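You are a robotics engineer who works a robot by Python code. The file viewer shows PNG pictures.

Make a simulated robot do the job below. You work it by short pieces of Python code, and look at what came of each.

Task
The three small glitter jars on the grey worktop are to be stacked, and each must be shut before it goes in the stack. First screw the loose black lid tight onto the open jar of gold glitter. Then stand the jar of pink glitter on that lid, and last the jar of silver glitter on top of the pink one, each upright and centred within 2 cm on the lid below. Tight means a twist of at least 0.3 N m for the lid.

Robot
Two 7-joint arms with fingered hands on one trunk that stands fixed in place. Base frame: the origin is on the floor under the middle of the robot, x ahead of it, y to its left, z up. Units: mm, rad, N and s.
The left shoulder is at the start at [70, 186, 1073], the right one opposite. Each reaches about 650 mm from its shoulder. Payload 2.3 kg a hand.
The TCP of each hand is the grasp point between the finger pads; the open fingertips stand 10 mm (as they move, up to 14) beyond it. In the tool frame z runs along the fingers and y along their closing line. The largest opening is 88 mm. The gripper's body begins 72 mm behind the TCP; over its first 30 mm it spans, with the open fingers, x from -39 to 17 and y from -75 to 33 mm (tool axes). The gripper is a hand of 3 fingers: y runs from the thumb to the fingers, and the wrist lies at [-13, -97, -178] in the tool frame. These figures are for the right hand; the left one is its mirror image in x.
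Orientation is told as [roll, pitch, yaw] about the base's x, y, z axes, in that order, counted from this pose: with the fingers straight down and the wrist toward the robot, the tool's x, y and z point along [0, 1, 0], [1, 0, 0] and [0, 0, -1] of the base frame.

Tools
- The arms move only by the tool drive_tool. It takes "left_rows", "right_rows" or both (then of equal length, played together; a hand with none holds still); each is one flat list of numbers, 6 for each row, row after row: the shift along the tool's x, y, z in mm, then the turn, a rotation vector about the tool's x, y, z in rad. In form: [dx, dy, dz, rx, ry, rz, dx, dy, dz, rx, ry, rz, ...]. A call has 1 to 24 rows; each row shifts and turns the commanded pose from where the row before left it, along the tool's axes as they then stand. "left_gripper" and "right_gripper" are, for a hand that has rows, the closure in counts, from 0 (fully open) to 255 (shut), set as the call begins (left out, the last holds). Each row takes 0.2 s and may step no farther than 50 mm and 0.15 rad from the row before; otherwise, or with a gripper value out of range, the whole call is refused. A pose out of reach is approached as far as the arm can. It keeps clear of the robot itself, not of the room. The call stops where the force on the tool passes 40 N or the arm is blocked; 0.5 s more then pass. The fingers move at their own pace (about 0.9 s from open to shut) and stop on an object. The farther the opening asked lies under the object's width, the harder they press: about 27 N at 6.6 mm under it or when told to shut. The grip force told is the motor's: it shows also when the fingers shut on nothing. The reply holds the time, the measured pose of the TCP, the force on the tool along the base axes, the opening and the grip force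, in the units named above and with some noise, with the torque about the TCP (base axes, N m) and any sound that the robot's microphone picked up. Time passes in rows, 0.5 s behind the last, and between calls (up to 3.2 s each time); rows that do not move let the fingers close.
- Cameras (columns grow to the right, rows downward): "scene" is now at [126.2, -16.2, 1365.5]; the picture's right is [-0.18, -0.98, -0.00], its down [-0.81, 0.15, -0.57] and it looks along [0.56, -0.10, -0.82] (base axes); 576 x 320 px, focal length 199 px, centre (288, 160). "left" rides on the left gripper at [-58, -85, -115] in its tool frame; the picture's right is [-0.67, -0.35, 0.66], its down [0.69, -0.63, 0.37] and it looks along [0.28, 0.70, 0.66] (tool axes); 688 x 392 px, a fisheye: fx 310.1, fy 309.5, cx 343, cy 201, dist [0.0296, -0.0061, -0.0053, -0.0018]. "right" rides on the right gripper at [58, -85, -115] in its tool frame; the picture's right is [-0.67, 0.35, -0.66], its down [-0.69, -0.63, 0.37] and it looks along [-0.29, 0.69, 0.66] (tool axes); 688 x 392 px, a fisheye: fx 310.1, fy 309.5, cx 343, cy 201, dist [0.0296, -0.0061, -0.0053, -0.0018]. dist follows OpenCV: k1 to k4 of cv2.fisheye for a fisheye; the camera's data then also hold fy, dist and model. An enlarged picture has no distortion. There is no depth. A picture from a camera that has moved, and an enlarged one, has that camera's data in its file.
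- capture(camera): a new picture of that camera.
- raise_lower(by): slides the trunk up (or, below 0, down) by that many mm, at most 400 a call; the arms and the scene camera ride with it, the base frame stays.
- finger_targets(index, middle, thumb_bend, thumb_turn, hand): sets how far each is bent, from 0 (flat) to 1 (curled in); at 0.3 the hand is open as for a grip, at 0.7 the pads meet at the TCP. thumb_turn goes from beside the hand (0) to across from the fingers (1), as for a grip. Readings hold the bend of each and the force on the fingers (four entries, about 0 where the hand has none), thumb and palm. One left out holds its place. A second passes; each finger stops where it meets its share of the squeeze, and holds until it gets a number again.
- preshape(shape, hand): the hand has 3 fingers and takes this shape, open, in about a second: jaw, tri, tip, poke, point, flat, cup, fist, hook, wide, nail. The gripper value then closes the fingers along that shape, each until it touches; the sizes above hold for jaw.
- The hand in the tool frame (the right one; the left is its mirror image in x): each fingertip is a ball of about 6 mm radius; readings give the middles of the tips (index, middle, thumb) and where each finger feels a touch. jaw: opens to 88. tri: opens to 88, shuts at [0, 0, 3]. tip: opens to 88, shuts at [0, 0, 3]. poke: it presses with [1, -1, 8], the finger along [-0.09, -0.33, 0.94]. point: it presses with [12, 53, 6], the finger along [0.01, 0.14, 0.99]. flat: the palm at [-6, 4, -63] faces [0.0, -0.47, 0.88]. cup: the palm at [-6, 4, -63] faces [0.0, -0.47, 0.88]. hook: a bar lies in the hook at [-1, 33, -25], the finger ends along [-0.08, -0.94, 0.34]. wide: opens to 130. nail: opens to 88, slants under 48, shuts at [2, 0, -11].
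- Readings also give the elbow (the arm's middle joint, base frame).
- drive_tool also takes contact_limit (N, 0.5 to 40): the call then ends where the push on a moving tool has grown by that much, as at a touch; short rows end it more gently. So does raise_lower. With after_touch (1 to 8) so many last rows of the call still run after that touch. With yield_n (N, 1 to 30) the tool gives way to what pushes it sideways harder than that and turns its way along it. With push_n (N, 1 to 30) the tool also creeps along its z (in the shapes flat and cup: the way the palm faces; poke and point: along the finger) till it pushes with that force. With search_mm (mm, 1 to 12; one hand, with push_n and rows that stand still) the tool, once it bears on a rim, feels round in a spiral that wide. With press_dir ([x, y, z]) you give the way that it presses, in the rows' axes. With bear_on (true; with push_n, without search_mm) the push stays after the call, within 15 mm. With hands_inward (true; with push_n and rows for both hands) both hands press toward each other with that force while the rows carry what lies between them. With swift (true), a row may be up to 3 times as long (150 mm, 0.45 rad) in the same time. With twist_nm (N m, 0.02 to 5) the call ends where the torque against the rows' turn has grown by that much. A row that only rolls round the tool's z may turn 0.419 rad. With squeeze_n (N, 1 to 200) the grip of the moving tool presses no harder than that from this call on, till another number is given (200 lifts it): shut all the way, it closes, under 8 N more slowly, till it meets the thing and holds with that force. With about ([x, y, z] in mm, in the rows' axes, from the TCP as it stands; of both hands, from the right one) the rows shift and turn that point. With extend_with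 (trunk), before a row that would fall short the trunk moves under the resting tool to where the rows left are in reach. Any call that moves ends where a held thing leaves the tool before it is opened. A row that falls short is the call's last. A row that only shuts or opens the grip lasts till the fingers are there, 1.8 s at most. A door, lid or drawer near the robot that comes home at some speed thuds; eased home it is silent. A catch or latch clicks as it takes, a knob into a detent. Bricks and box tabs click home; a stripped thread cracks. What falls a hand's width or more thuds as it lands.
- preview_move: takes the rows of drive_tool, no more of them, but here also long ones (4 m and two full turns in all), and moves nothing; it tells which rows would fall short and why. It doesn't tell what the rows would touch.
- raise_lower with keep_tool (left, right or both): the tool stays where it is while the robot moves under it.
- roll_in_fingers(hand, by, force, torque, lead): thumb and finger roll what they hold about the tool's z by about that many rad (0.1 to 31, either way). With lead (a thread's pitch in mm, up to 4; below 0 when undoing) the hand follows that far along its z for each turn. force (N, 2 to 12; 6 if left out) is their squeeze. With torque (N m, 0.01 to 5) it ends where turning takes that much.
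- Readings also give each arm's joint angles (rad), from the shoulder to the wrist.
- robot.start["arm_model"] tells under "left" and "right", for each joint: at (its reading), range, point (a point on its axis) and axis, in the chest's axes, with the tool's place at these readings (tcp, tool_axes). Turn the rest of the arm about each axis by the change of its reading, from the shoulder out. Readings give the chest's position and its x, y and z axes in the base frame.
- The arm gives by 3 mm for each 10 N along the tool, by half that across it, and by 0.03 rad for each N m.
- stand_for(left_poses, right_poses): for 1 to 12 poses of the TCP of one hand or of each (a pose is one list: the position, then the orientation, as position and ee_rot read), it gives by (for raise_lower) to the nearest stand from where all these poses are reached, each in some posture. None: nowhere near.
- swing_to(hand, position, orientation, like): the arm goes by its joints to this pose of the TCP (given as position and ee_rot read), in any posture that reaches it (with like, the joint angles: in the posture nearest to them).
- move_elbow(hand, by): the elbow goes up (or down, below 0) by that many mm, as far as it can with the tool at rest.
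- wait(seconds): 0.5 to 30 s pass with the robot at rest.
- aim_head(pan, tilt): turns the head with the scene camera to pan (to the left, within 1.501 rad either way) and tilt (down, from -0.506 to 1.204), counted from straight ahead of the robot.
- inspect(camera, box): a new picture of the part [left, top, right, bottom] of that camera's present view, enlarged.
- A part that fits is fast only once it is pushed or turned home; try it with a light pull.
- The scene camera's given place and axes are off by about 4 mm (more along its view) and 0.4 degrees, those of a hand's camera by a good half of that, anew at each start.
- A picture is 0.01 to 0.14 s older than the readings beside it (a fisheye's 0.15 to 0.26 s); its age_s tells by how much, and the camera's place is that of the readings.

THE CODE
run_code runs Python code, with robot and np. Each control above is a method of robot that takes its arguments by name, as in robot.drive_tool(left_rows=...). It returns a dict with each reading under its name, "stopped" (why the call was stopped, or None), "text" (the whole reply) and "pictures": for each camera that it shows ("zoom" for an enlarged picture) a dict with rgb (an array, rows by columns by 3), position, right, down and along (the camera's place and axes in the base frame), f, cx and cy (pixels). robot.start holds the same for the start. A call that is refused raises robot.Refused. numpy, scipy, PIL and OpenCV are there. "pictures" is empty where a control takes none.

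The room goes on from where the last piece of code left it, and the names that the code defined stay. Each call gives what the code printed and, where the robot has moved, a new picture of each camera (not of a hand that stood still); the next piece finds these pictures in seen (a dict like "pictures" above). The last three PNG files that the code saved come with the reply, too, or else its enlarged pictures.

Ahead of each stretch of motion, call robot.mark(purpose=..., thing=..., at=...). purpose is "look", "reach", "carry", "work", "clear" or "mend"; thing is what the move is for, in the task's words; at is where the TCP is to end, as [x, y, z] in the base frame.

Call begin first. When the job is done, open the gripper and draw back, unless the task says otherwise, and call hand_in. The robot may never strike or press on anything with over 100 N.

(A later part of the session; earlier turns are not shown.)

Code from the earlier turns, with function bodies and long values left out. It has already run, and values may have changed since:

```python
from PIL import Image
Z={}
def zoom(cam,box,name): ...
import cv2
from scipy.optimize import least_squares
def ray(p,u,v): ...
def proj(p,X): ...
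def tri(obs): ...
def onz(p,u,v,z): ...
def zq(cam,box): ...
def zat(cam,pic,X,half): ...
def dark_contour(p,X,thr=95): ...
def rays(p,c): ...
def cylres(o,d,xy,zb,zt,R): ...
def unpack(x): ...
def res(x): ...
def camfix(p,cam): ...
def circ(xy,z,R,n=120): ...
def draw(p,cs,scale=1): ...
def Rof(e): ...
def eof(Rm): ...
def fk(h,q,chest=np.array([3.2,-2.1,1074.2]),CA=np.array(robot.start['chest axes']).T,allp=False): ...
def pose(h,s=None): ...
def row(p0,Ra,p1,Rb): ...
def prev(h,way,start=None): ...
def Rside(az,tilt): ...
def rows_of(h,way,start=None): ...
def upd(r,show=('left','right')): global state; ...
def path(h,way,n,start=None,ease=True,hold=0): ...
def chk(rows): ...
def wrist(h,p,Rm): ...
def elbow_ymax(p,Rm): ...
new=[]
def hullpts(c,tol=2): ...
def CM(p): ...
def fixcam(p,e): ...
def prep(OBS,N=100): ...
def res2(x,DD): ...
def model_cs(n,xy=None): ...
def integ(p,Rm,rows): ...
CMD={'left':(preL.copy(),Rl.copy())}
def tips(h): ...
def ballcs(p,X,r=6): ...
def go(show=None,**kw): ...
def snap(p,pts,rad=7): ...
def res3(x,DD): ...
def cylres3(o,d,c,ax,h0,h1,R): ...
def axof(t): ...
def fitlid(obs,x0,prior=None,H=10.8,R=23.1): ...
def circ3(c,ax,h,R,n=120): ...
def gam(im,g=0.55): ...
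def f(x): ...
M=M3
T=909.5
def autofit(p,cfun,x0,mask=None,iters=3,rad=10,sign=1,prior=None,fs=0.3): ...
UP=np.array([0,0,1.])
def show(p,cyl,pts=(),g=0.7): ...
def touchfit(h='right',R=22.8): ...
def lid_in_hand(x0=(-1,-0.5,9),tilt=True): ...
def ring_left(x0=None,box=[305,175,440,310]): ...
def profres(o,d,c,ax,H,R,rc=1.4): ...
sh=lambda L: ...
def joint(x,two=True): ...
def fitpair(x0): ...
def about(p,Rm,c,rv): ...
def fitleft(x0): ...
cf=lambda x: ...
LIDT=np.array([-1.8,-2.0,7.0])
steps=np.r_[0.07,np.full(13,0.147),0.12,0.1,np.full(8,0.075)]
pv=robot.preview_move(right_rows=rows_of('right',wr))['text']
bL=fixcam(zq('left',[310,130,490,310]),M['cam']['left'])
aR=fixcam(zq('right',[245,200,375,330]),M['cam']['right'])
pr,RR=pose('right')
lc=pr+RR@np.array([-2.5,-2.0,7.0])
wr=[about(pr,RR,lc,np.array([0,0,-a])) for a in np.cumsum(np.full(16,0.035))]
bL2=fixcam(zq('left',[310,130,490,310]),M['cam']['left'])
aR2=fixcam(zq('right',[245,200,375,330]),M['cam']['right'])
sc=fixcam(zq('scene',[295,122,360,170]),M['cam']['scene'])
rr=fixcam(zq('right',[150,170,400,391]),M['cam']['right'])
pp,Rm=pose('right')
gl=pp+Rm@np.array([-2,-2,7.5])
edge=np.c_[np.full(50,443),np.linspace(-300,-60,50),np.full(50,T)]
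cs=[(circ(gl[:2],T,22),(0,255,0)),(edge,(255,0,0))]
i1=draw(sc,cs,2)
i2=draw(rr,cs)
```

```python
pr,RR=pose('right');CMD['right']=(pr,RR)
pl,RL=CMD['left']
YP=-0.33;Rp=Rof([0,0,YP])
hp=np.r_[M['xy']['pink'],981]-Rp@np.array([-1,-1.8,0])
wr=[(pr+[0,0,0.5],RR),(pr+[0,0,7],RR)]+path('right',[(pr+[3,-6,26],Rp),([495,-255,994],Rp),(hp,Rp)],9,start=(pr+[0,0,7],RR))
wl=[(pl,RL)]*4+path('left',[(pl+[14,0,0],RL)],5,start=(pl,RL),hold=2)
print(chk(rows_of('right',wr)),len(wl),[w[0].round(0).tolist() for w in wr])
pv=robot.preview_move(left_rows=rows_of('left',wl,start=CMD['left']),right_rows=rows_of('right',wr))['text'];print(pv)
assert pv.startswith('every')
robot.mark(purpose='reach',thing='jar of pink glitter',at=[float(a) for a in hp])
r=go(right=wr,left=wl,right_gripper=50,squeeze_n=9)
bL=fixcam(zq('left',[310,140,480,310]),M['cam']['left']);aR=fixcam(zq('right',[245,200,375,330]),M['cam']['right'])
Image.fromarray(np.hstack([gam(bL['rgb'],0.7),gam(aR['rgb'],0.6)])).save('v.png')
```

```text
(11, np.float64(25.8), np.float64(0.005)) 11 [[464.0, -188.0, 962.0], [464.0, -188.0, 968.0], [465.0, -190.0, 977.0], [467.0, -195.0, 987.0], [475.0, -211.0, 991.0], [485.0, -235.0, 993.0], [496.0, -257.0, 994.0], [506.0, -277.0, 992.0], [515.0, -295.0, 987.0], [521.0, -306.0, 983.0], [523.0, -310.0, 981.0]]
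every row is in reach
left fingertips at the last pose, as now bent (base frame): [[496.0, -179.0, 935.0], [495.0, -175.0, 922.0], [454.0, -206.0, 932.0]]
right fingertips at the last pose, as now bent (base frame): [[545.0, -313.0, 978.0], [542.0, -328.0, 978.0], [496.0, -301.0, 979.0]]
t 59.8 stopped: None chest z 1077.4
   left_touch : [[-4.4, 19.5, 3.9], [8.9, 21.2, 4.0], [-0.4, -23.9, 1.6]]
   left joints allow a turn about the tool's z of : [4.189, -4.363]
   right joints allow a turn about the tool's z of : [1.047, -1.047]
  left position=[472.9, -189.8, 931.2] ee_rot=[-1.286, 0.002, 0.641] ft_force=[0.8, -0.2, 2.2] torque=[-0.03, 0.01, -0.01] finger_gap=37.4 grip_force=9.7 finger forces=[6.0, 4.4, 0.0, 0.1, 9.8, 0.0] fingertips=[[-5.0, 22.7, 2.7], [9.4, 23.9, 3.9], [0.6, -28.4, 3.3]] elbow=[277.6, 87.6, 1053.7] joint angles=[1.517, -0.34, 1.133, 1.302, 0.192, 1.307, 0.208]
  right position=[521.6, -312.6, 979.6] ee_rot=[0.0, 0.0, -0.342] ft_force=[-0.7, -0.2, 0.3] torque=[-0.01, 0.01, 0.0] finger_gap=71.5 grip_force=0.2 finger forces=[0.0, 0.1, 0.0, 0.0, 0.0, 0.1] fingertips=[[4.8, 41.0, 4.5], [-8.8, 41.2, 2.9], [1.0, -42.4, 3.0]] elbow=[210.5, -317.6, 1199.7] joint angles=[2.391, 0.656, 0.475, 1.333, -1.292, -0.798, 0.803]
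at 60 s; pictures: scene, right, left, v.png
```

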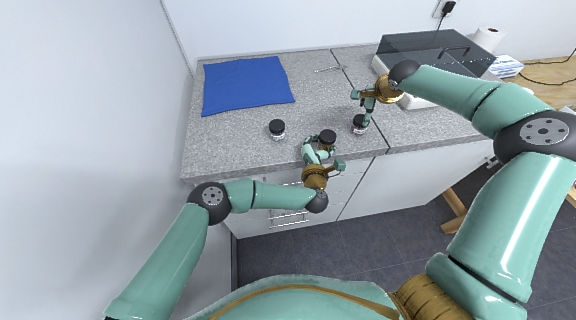

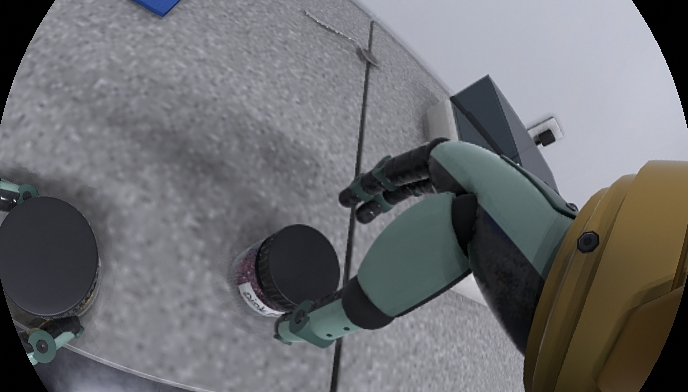

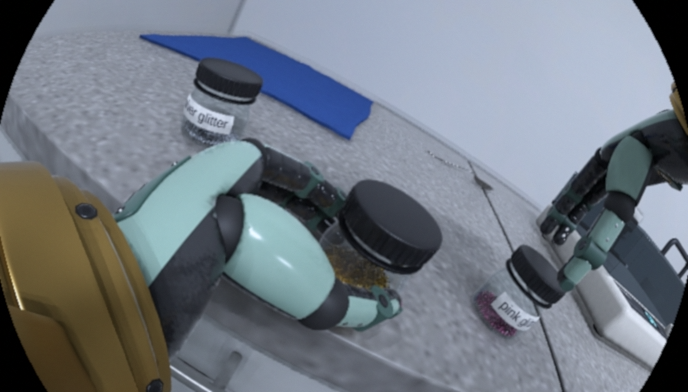

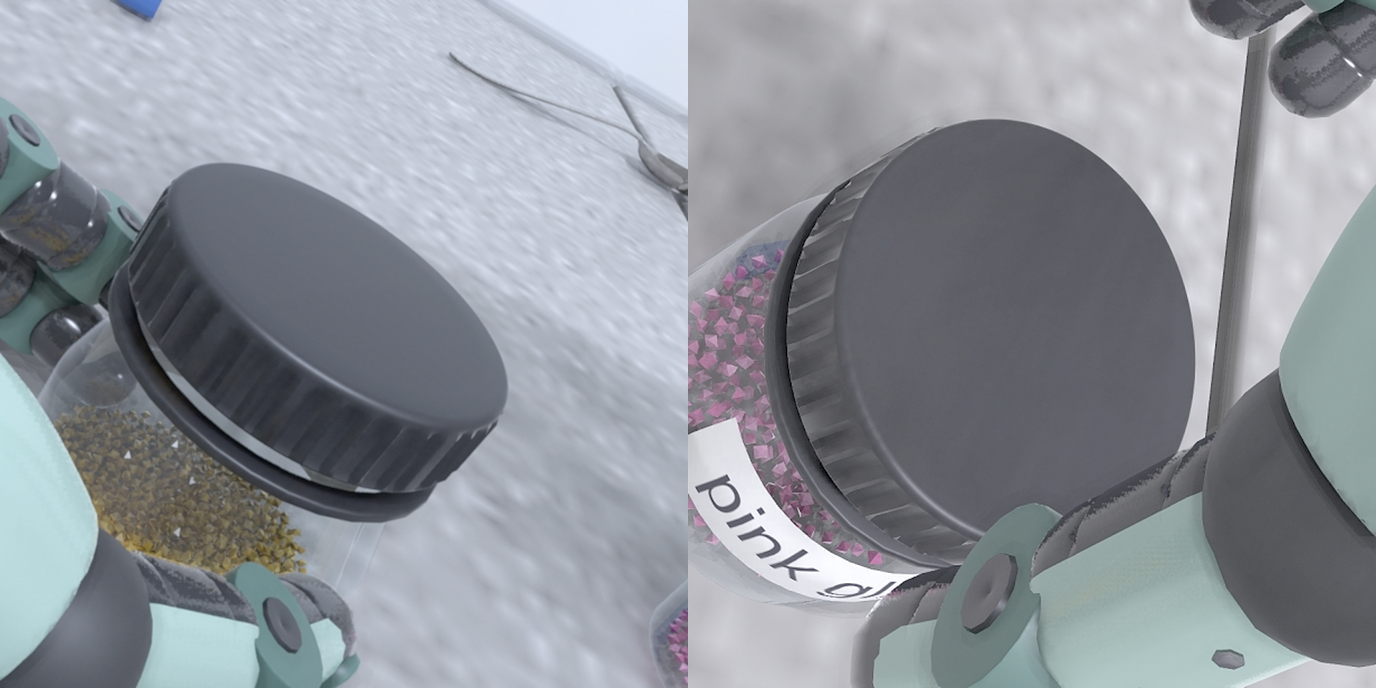

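```python
lL=snap(bL,[(128,280),(143,322),(180,370),(230,416),(285,455),(340,483),(390,493),(432,487),(215,163),(265,169),(320,192),(375,225),(430,268),(475,318),(503,365),(505,405),(178,178),(145,222)],5)
rL=snap(bL,[(108,305),(122,352),(158,402),(205,450),(260,490),(320,516),(375,522),(415,512)],5)
xx=fitleft([474,-190,950,0,0,3.5]);GXY=xx[:2].copy()
def lidfit_right(p,pts,z,w=1.0):
    o,d=rays(p,snap(p,pts,5));pp,Rm=pose('right')
    s=least_squares(lambda x:np.r_[profres(o,d,x,UP,10.72,23.24)/0.15,(x[2]-z)/w],pp+Rm@[0,0,pp[2]-z],loss='soft_l1')
    print(s.x.round(1),np.abs(s.fun).mean().round(2),'tool',(Rm.T@(s.x-pp)).round(1));return s.x
pk=lidfit_right(aR,sh([(787,330),(795,400),(825,470),(870,522),(795,270),(818,215),(870,165),(950,124),(1000,119),(1060,134),(1120,180),(1165,245),(1190,320),(1194,390),(1184,435)]),953)
```

```text
ring [ 474.2 -192.7  949.3] tilt [-0.006 -0.001] lid above ring 3.72 0.72
[ 519.8 -311.3  950.8] 0.32 tool [ 0.6 -2.1 28.8]
at 60 s; pictures: none, as the robot has not moved
```

```python
pr,RR=pose('right');CMD['right']=(pr,RR);CMD['left']=pose('left');pl,RL=CMD['left']
gp=pk-RR@np.array([-0.9,-1.9,8.3])
restL=np.array([402,-108,972.])
wl=[(pl,RL)]*2+path('left',[(pl-RL[:,2]*45+[0,0,2],RL),(restL,RL)],8,start=(pl,RL))
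wr=path('right',[(gp,RR)],5,hold=5)
pv=robot.preview_move(left_rows=rows_of('left',wl),right_rows=rows_of('right',wr))['text'];print(pv,[round(elbow_ymax(*w)) for w in wl])
assert pv.startswith('every')
robot.mark(purpose='reach',thing='jar of pink glitter',at=[float(a) for a in gp])
r=go(right=wr,left=wl,left_gripper=0)
bL=fixcam(zat('left',robot.capture(camera='left')['pictures']['left'],np.r_[GXY,940],60),M['cam']['left']);aR=fixcam(zq('right',[245,200,375,330]),M['cam']['right'])
Image.fromarray(np.hstack([gam(bL['rgb'],0.7),gam(aR['rgb'],0.6)])).save('v.png')
```

```text
every row is in reach
left fingertips at the last pose, as now bent (base frame): [[424.0, -97.0, 976.0], [423.0, -94.0, 962.0], [382.0, -126.0, 971.0]]
right fingertips at the last pose, as now bent (base frame): [[563.0, -319.0, 957.0], [558.0, -332.0, 958.0], [482.0, -295.0, 958.0]] [102, 102, 108, 120, 135, 148, 159, 168, 173, 175]
t 62.2 stopped: None chest z 1077.3
   left joints allow a turn about the tool's z of : [1.745, -4.887]
   right joints allow a turn about the tool's z of : [1.047, -1.047]
  left position=[402.9, -106.7, 971.2] ee_rot=[-1.286, 0.002, 0.641] ft_force=[0.3, 0.4, 0.6] torque=[-0.01, 0.01, -0.02] finger_gap=80.9 grip_force=0.0 finger forces=[0.0, 0.0, 0.0, 0.1, 0.0, 0.1] fingertips=[[-5.0, 49.9, 2.0], [9.3, 50.1, 3.2], [0.4, -50.2, 1.7]] elbow=[297.8, 157.4, 1097.1] joint angles=[1.691, -0.044, 1.185, 2.082, 0.23, 1.74, 0.288]
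  right position=[522.4, -310.4, 959.6] ee_rot=[0.0, -0.001, -0.342] ft_force=[-0.1, 1.1, 0.9] torque=[0.01, -0.01, -0.01] finger_gap=71.5 grip_force=0.1 finger forces=[0.1, 0.0, 0.0, 0.0, 0.1, 0.0] fingertips=[[4.8, 41.0, 4.5], [-8.8, 41.2, 2.9], [1.0, -42.4, 3.0]] elbow=[218.6, -314.1, 1195.9] joint angles=[2.358, 0.648, 0.443, 1.363, -1.328, -0.731, 0.866]
at 63 s; pictures: scene, right, left, v.png
```

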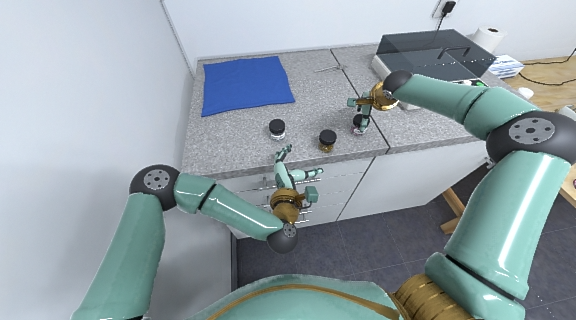

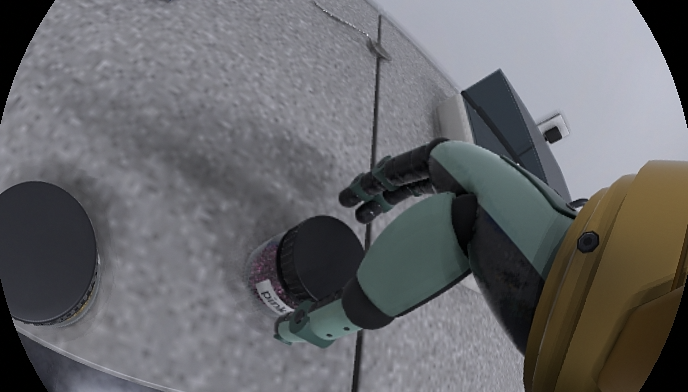

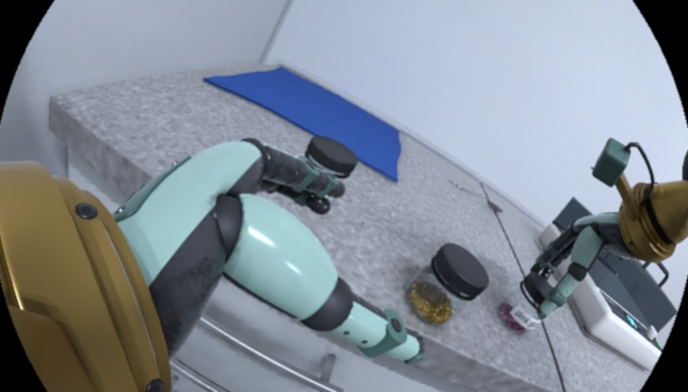

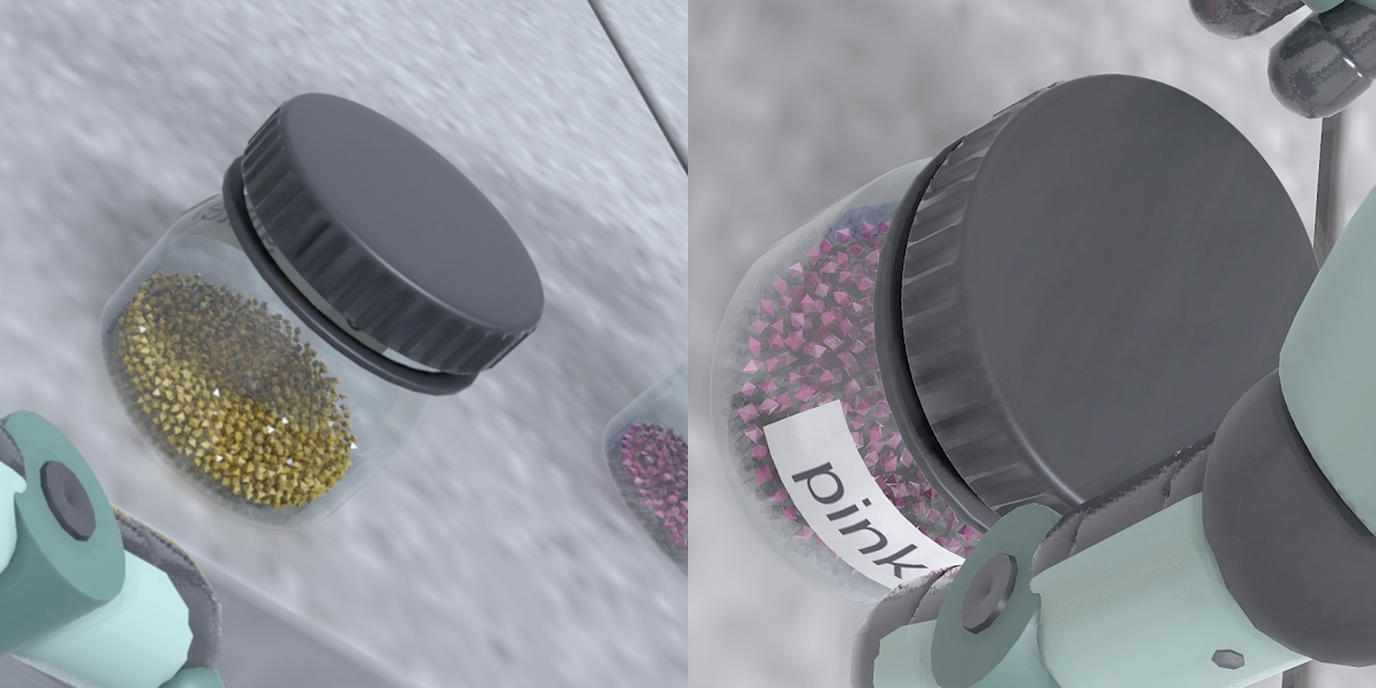

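```python
pk=lidfit_right(aR,sh([(902,300),(908,370),(930,435),(970,490),(910,230),(935,172),(985,122),(1070,80),(1115,73),(1170,85),(1230,125),(1280,185),(1308,245)]),952,w=2)
lL=snap(bL,[(243,175),(256,212),(288,260),(330,308),(378,348),(425,370),(465,373),(315,93),(360,104),(410,130),(465,175),(510,225),(538,275),(541,312),(285,102),(258,135)],5)
rL=snap(bL,[(222,190),(232,230),(260,275),(300,320),(345,358),(395,385),(435,394),(465,386)],5)
xx=fitleft([474,-190,950,0,0,3.5]);GXY=xx[:2].copy()
bG=bL
# same fit on the silver jar (start of the job, left camera) for comparison
bL=fixcam(new[4][2],M['cam']['left']);k=688/460
f=lambda L:[(int((u-460)*k),int((v-460)*k)) for u,v in L]
lL=snap(bL,f([(564,665),(580,695),(620,735),(680,772),(740,795),(790,805),(830,797),(620,581),(680,590),(750,617),(810,655),(850,695),(862,735),(573,625)]),7)
rL=snap(bL,f([(552,690),(565,725),(610,770),(680,808),(740,825),(790,828),(820,818)]),7)
fitleft([541,-60,950,0,0,3.5]);bL=bG
```

```text
[ 518.9 -310.1  954.1] 0.31 tool [-0.9 -3.4  5.5]
ring [ 471.7 -190.2  950.8] tilt [-0.006 -0.002] lid above ring 3.59 1.45
ring [539.2 -60.8 950.3] tilt [-0.005 -0.005] lid above ring 3.6 1.06
at 63 s; pictures: none, as the robot has not moved
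```

```python
pr,RR=pose('right');CMD['right']=(pr,RR)
tg=pr+RR@np.array([0,-1.2,-1.3])
robot.mark(purpose='reach',thing='jar of pink glitter',at=[float(a) for a in tg])
r=go(right=[(tg,RR)]*5,right_gripper=255,squeeze_n=10)
touchfit()
aR=fixcam(zq('right',[245,200,375,330]),M['cam']['right'])
bL=fixcam(zat('left',robot.capture(camera='left')['pictures']['left'],np.r_[pk[:2],945],40),M['cam']['left'])
Image.fromarray(np.hstack([gam(bL['rgb'],0.7),gam(aR['rgb'],0.6)])).save('v.png')
```

```text
t 64.5 stopped: None chest z 1075.8
   left_mean force : [-0.2, -0.05, 0.12]
   right_mean force : [0.11, 0.06, 0.17]
   right_touch : [[2.1, 21.3, 4.0], None, [-0.3, -24.9, 2.4]]
   right joints allow a turn about the tool's z of : [1.047, -1.047]
  right position=[520.5, -308.9, 962.3] ee_rot=[0.0, -0.001, -0.342] ft_force=[-0.4, -0.8, 0.6] torque=[-0.01, -0.02, -0.02] finger_gap=42.8 grip_force=1.3 finger forces=[0.7, 0.1, 0.0, 0.0, 0.7, 0.0] fingertips=[[4.7, 25.8, 4.1], [-9.4, 25.6, 3.4], [0.1, -29.9, 2.2]] elbow=[214.1, -313.9, 1197.7] joint angles=[2.37, 0.649, 0.438, 1.377, -1.332, -0.733, 0.871]
at 65 s; pictures: scene, right, v.png
```

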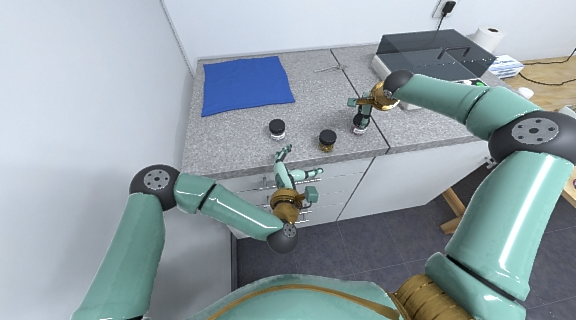

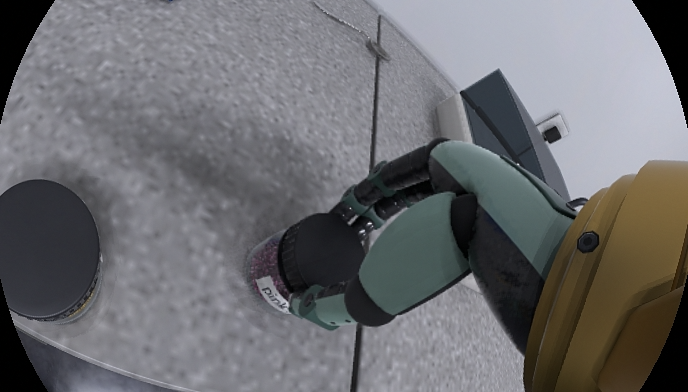

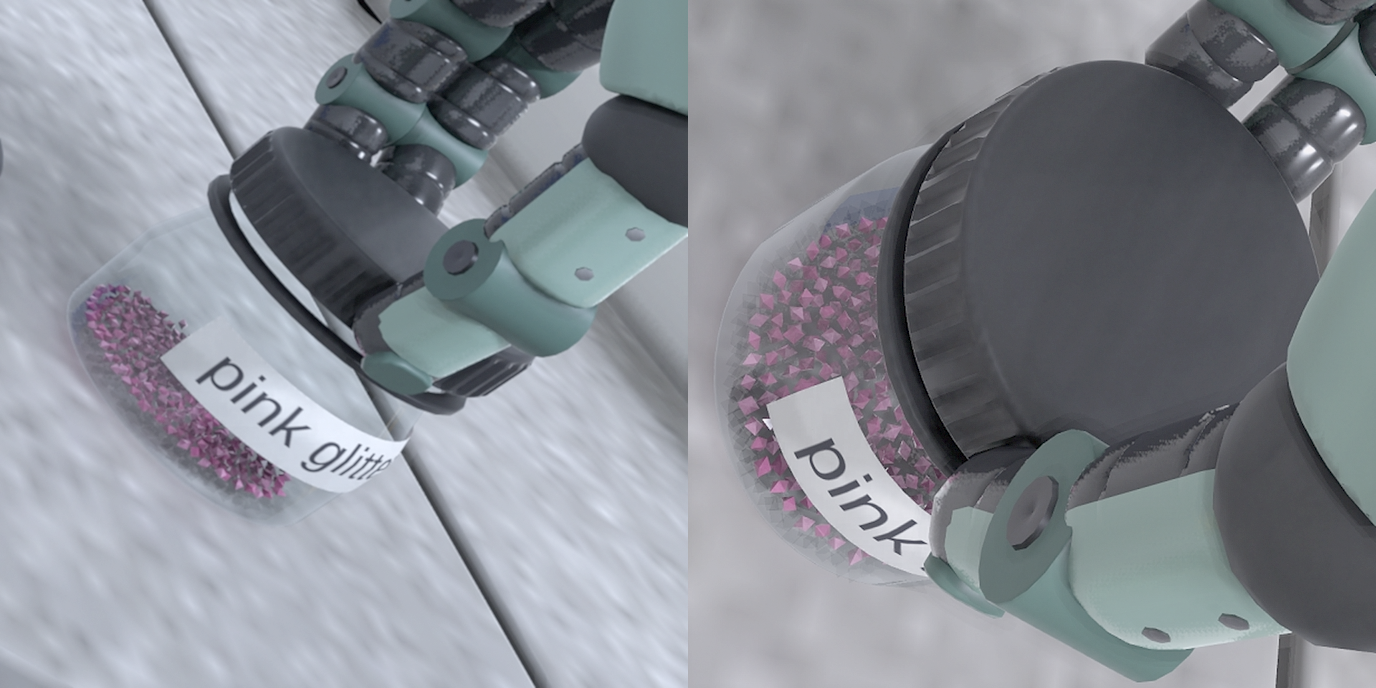

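```python
pr,RR=pose('right');CMD['right']=(pr,RR)
JT=np.array([-1.3,-1.8,0])
hv=np.r_[473,-191,1025]-RR@JT
wr=[(pr,RR),(pr+[0,0,3],RR),(pr+[0,0,11],RR)]+path('right',[(pr+[-3,7,42],RR),([504,-266,1032],RR),([484,-215,1034],RR),(hv,RR)],10,start=(pr+[0,0,11],RR))
for p_,_ in wr: print(p_.round(0),round(np.linalg.norm(p_[:2]-[473,-191])-46.5),round(p_[2]-52.8-964))
pv=robot.preview_move(right_rows=rows_of('right',wr))['text'];print(pv)
assert pv.startswith('every')
robot.mark(purpose='carry',thing='jar of pink glitter',at=[float(a) for a in hv])
r=go(right=wr)
touchfit()
cl=robot.capture(camera='left')['pictures']['left']
bL=fixcam(zat('left',cl,np.r_[GXY,982],85),M['cam']['left']);aR=fixcam(zq('right',[215,190,385,360]),M['cam']['right'])
Image.fromarray(np.hstack([gam(bL['rgb'],0.7),gam(aR['rgb'],0.6)])).save('v.png')
```

```text
[ 520. -309.  962.] 81 -54
[ 520. -309.  965.] 81 -52
[ 520. -309.  973.] 81 -44
[ 520. -308.  981.] 80 -36
[ 519. -305.  995.] 77 -22
[ 516. -297. 1012.] 68 -5
[ 509. -281. 1027.] 50 10
[ 502. -262. 1032.] 30 16
[ 495. -242. 1033.] 9 17
[ 487. -222. 1034.] -13 17
[ 480. -205. 1032.] -31 15
[ 477. -194. 1027.] -42 10
[ 475. -190. 1025.] -44 8
every row is in reach
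right fingertips at the last pose, as now bent (base frame): [[500.0, -194.0, 1022.0], [496.0, -209.0, 1022.0], [449.0, -181.0, 1021.0]]
t 70.9 stopped: None chest z 1076.8
   right_touch : [[2.4, 20.7, 3.6], [-9.0, 19.8, 2.8], [-0.3, -24.8, 1.8]]
   right joints allow a turn about the tool's z of : [1.396, -1.745]
  right position=[477.1, -190.7, 1024.4] ee_rot=[0.0, -0.001, -0.342] ft_force=[0.5, 0.3, 0.0] torque=[0.0, 0.01, -0.01] finger_gap=39.1 grip_force=7.4 finger forces=[4.5, 3.1, 0.0, 0.0, 7.3, 0.0] fingertips=[[4.0, 24.8, 3.0], [-9.5, 24.2, 3.8], [0.0, -28.4, 2.8]] elbow=[192.9, -266.3, 1253.0] joint angles=[2.623, 0.414, 0.541, 1.66, -1.267, -0.92, 1.216]
touch centre [-1.6 -1.9] [0.1 0.1 0.2]
at 72 s; pictures: scene, right, v.png
```

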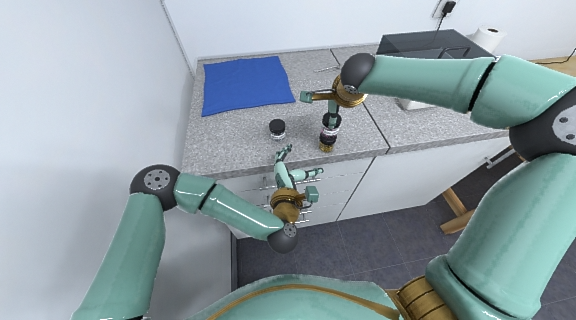

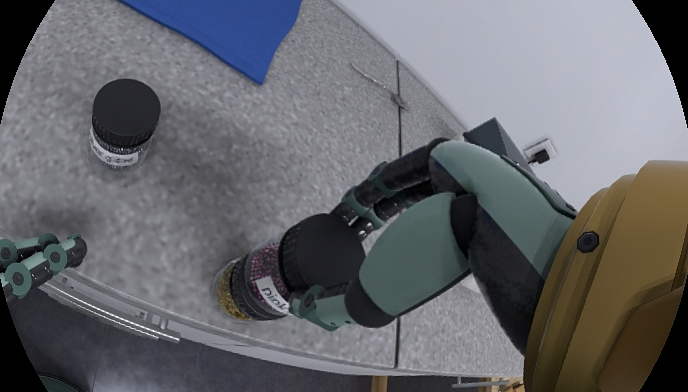

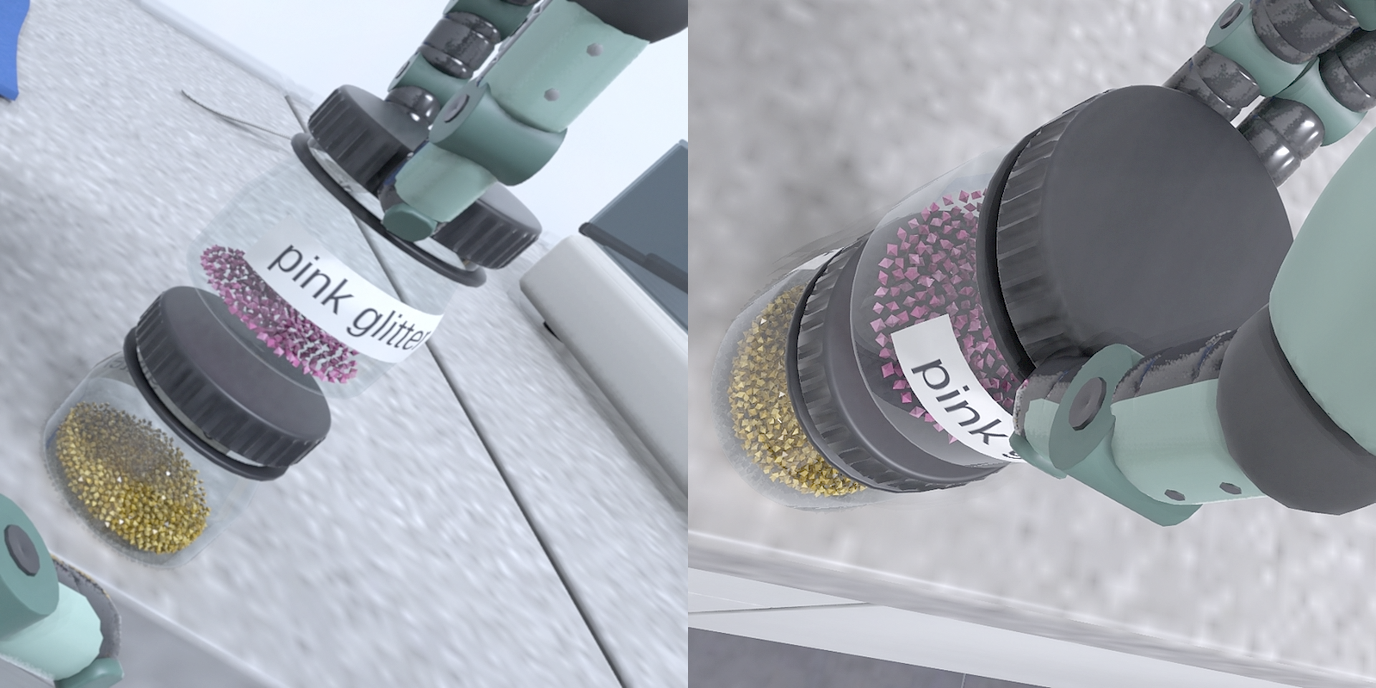

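```python
def jarres(p,pts,c,ax):
    """c = centre of the collar's top; outline of collar + lid"""
    o,d=rays(p,pts)
    return np.minimum(profres(o,d,c+ax*3.6,ax,10.72,23.24),cylres3(o,d,c,ax,-1.3,0,23.15))
def jarcs(c,ax): return [(circ3(c,ax,0,23.15),(0,255,255)),(circ3(c,ax,13.9,22.9),(255,255,0)),(circ3(c,ax,-40,21),(0,255,0))]
def stackfit(views,x0s):
    """views: [(pic,[pts per jar],free offset)]"""
    n=len(x0s);views=[(p,[snap(p,q,4) if len(q) else None for q in P_],fo) for p,P_,fo in views]
    def f(x):
        out=[x[5*n:]/2]
        for p,P_,fo in views:
            q=dict(p)
            if fo: q['position']=p['position']+x[5*n:]
            for j,pts in enumerate(P_):
                if pts is not None: out.append(jarres(q,pts,x[5*j:5*j+3],axof(x[5*j+3:5*j+5]))/0.2)
        out+=[x[5*j+3:5*j+5]/0.03 for j in range(n)]
        return np.concatenate(out)
    s=least_squares(f,np.r_[np.concatenate([np.r_[a,0,0] for a in x0s]),0,0,0],loss='soft_l1');x=s.x
    for j in range(n):
        c=x[5*j:5*j+3];ax=axof(x[5*j+3:5*j+5]);print('jar',j,'collar',c.round(1),'tilt',x[5*j+3:5*j+5].round(3),'base',(c-40*ax).round(1),'top',(c+14.3*ax).round(1))
    print('off',x[5*n:].round(1),'res',np.abs(s.fun).mean().round(2));ims=[]
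    for p,P_,fo in views:
        q=dict(p);q['rgb']=gam(p['rgb'],0.7)
        if fo: q['position']=p['position']+x[5*n:]
        im=draw(q,sum([jarcs(x[5*j:5*j+3],axof(x[5*j+3:5*j+5])) for j in range(n)],[]))
        for pts in P_:
            for k in (pts if pts is not None else []): cv2.circle(im,(int(round(k[0])),int(round(k[1]))),2,(255,0,0),-1)
        ims.append(np.pad(im,((0,688-im.shape[0]),(0,0),(0,0))))
    Image.fromarray(np.hstack(ims)).save('v.png');return x
gL=[(123,355),(135,385),(165,420),(205,455),(245,477),(275,479),(143,313),(160,293),(185,286),(328,410),(328,433),(312,455)]
pL=[(291,145),(305,170),(335,200),(375,232),(440,275),(470,286),(486,280),(320,107),(342,86),(370,93),(515,195),(540,226),(525,252)]
gR=sh([(787,350),(793,400),(815,445),(850,477),(900,492),(950,488),(985,477),(797,305),(825,260),(855,238)])
pR=sh([(976,250),(982,310),(1003,355),(985,195),(1010,150),(1050,122),(1100,93),(1140,86),(1275,185),(1288,225)])
xs=stackfit([(bL,[gL,pL],False),(aR,[gR,pR],True)],[[473,-191,950],[475,-191,1012]])
```

```text
jar 0 collar [ 472.7 -190.7  950.5] tilt [-0.003  0.006] base [ 472.8 -190.9  910.5] top [ 472.6 -190.6  964.8]
jar 1 collar [ 473.8 -189.8 1012.5] tilt [ 0.006 -0.028] base [ 473.6 -188.7  972.5] top [ 473.9 -190.2 1026.8]
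off [-1.9  2.  -1.2] res 0.6
at 72 s; pictures: v.png
```

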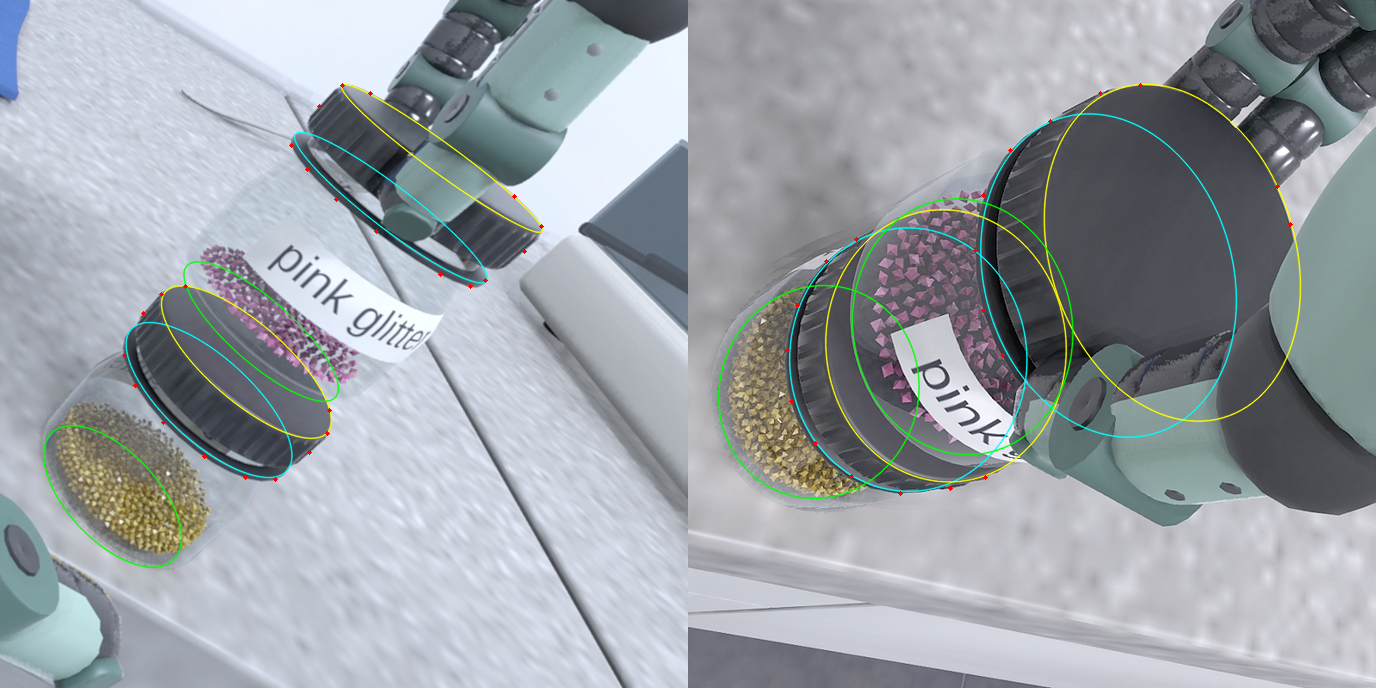

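```python
pc,Rc=CMD['right']
_,Rc2=about(pc,Rc,pc,np.array([-0.018,0,0]))
ds=np.cumsum([2.5,2.5,1.5,1.2,1,1,1,1,1,1])
wr=[(pc+np.array([-0.8,-1.0,0])*min(1,(i+1)/2)-[0,0,d],Rc2) for i,d in enumerate(ds)]
robot.mark(purpose='carry',thing='jar of pink glitter',at=[float(a) for a in pc-[0.8,1,8]])
r=go(right=wr,contact_limit=2.0)
bL=fixcam(zat('left',cl,np.r_[GXY,982],85),M['cam']['left']);aR=fixcam(zq('right',[215,190,385,360]),M['cam']['right'])
Image.fromarray(np.hstack([gam(bL['rgb'],0.7),gam(aR['rgb'],0.6)])).save('v.png')
```

```text
t 74.1 stopped: stopped in row 9 (right hand): the force on the tool changed by as much as was asked; the commanded pose now lies on the row's line, as far along as the tool got chest z 1076.8
   right_touch : [[3.3, 21.1, 3.0], [-10.0, 20.4, 3.3], [-0.2, -25.1, 1.7]]
   right joints allow a turn about the tool's z of : [1.396, -1.745]
   stopped in row 9 (right hand) : the force on the tool changed by as much as was asked; the commanded pose now lies on the row's line, as far along as the tool got
  right position=[475.7, -192.5, 1014.1] ee_rot=[-0.016, -0.004, -0.345] ft_force=[-0.2, -0.3, 1.3] torque=[0.02, 0.0, 0.01] finger_gap=39.1 grip_force=8.3 finger forces=[4.4, 3.4, 0.1, 0.0, 7.8, 0.1] fingertips=[[5.0, 23.4, 3.7], [-9.9, 23.9, 3.3], [0.0, -28.4, 2.8]] elbow=[198.0, -264.7, 1252.2] joint angles=[2.613, 0.396, 0.522, 1.682, -1.29, -0.897, 1.25]
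at 75 s; pictures: scene, right, v.png
```

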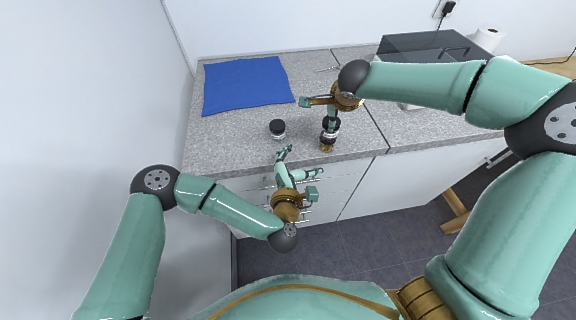

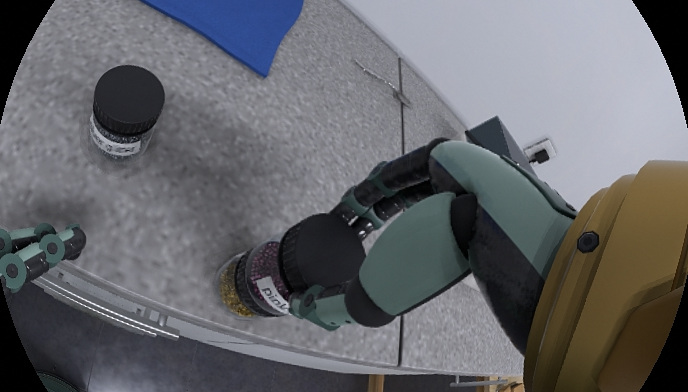

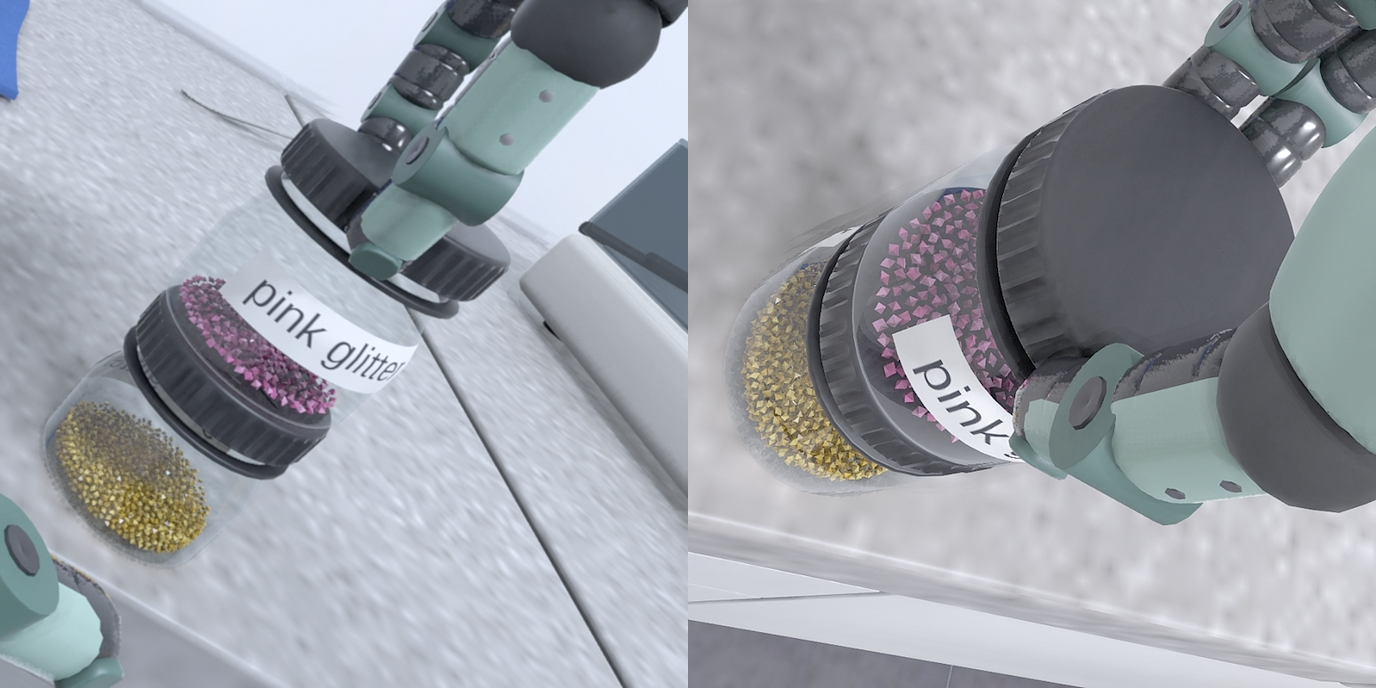

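```python
pr,RR=pose('right');CMD['right']=(pr,RR)
Rp=Rof([0,0,-0.33])
hs=np.r_[540.5,-61,981]-Rp@np.array([-1,-1.8,0])
wr=[(pr,RR),(pr+[0,0,1],RR),(pr+[0,0,9],RR)]+path('right',[(pr+[2,5,28],Rp),([507,-135,1044],Rp),([535,-78,1015],Rp),(hs,Rp)],10,start=(pr+[0,0,9],RR))
print([w[0].round(0).tolist() for w in wr])
pv=robot.preview_move(right_rows=rows_of('right',wr))['text'];print(pv)
assert pv.startswith('every')
robot.mark(purpose='reach',thing='jar of silver glitter',at=[float(a) for a in hs])
r=go(right=wr,right_gripper=50)
bL=fixcam(zat('left',cl,np.r_[GXY,982],85),M['cam']['left']);aR=fixcam(zq('right',[245,200,375,330]),M['cam']['right'])
Image.fromarray(np.hstack([gam(bL['rgb'],0.7),gam(aR['rgb'],0.6)])).save('v.png')
```

```text
[[476.0, -192.0, 1014.0], [476.0, -192.0, 1015.0], [476.0, -192.0, 1023.0], [476.0, -191.0, 1033.0], [479.0, -186.0, 1042.0], [489.0, -166.0, 1044.0], [504.0, -141.0, 1044.0], [515.0, -119.0, 1041.0], [526.0, -97.0, 1030.0], [534.0, -79.0, 1016.0], [539.0, -68.0, 1000.0], [542.0, -62.0, 987.0], [543.0, -61.0, 981.0]]
every row is in reach
right fingertips at the last pose, as now bent (base frame): [[566.0, -63.0, 978.0], [562.0, -76.0, 978.0], [514.0, -51.0, 978.0]]
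t 81.1 stopped: None chest z 1075.7
   right joints allow a turn about the tool's z of : [0.349, -1.222]
  right position=[542.9, -61.2, 981.0] ee_rot=[0.0, -0.004, -0.33] ft_force=[-0.1, 0.4, -0.4] torque=[0.01, 0.0, 0.0] finger_gap=72.8 grip_force=0.1 finger forces=[0.0, 0.0, 0.0, 0.0, 0.1, 0.0] fingertips=[[5.1, 40.3, 3.4], [-8.9, 41.0, 2.9], [-0.9, -43.6, 3.4]] elbow=[264.5, -154.0, 1196.0] joint angles=[2.208, -0.073, 0.665, 1.03, -1.133, -0.991, 1.227]
at 82 s; pictures: scene, right, v.png
```

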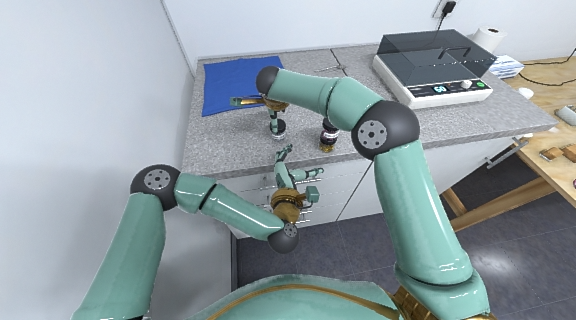

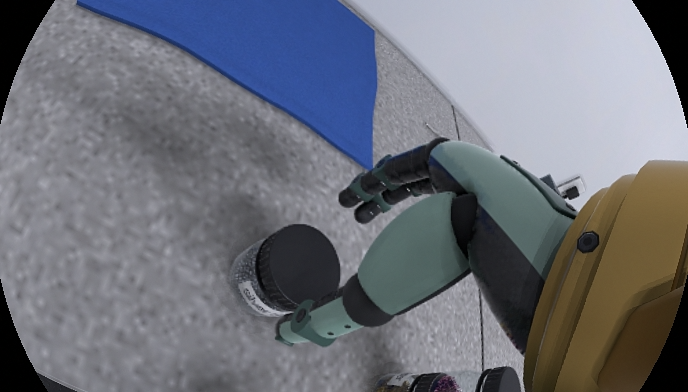

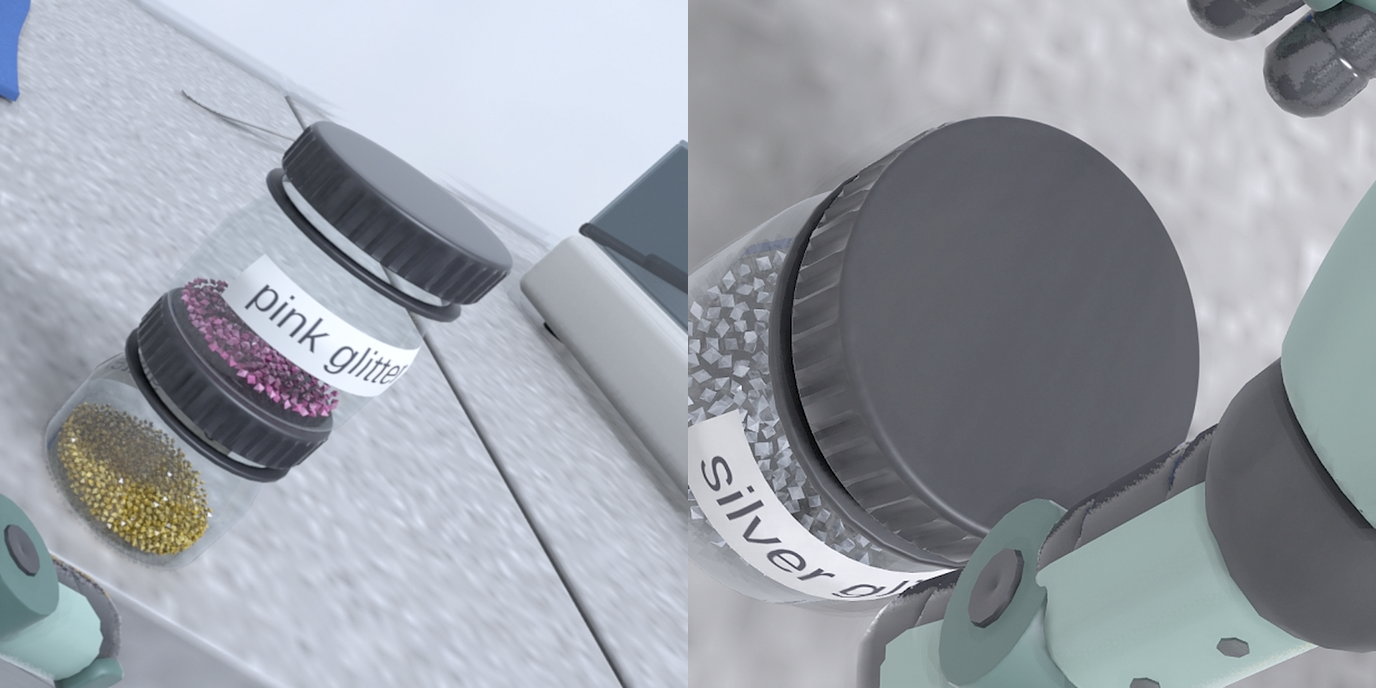

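```python
sv=lidfit_right(aR,sh([(792,330),(801,400),(830,468),(875,520),(800,268),(823,212),(875,162),(953,121),(1000,116),(1062,131),(1123,177),(1169,242),(1194,318),(1198,385),(1189,430)]),953)
pr,RR=pose('right');CMD['right']=(pr,RR)
gp=sv-RR@np.array([-0.9,-1.9,9.0]);print(gp-pr)
assert np.linalg.norm((gp-pr)[:2])<4 and -22<(gp-pr)[2]<-16
robot.mark(purpose='reach',thing='jar of silver glitter',at=[float(a) for a in gp])
r=go(right=path('right',[(gp,RR)],5))
aR=fixcam(zq('right',[245,200,375,330]),M['cam']['right'])
Image.fromarray(gam(aR['rgb'],0.6)).save('v.png')
```

```text
[540.6 -60.4 953.3] 0.34 tool [ 0.  -2.6 27.6]
[ -0.29412972   1.06160835 -18.64721035]
t 83.0 stopped: None chest z 1075.7
   right joints allow a turn about the tool's z of : [0.349, -1.396]
  right position=[541.7, -60.7, 961.8] ee_rot=[-0.002, -0.004, -0.33] ft_force=[0.2, 0.2, 0.4] torque=[0.02, 0.04, -0.01] finger_gap=72.8 grip_force=0.1 finger forces=[0.0, 0.0, 0.1, 0.0, 0.0, 0.0] fingertips=[[5.1, 40.3, 3.4], [-8.9, 41.0, 2.9], [-0.9, -43.6, 3.4]] elbow=[265.8, -152.3, 1190.5] joint angles=[2.185, -0.084, 0.634, 1.063, -1.152, -0.944, 1.276]
at 83 s; pictures: scene, right, v.png
```

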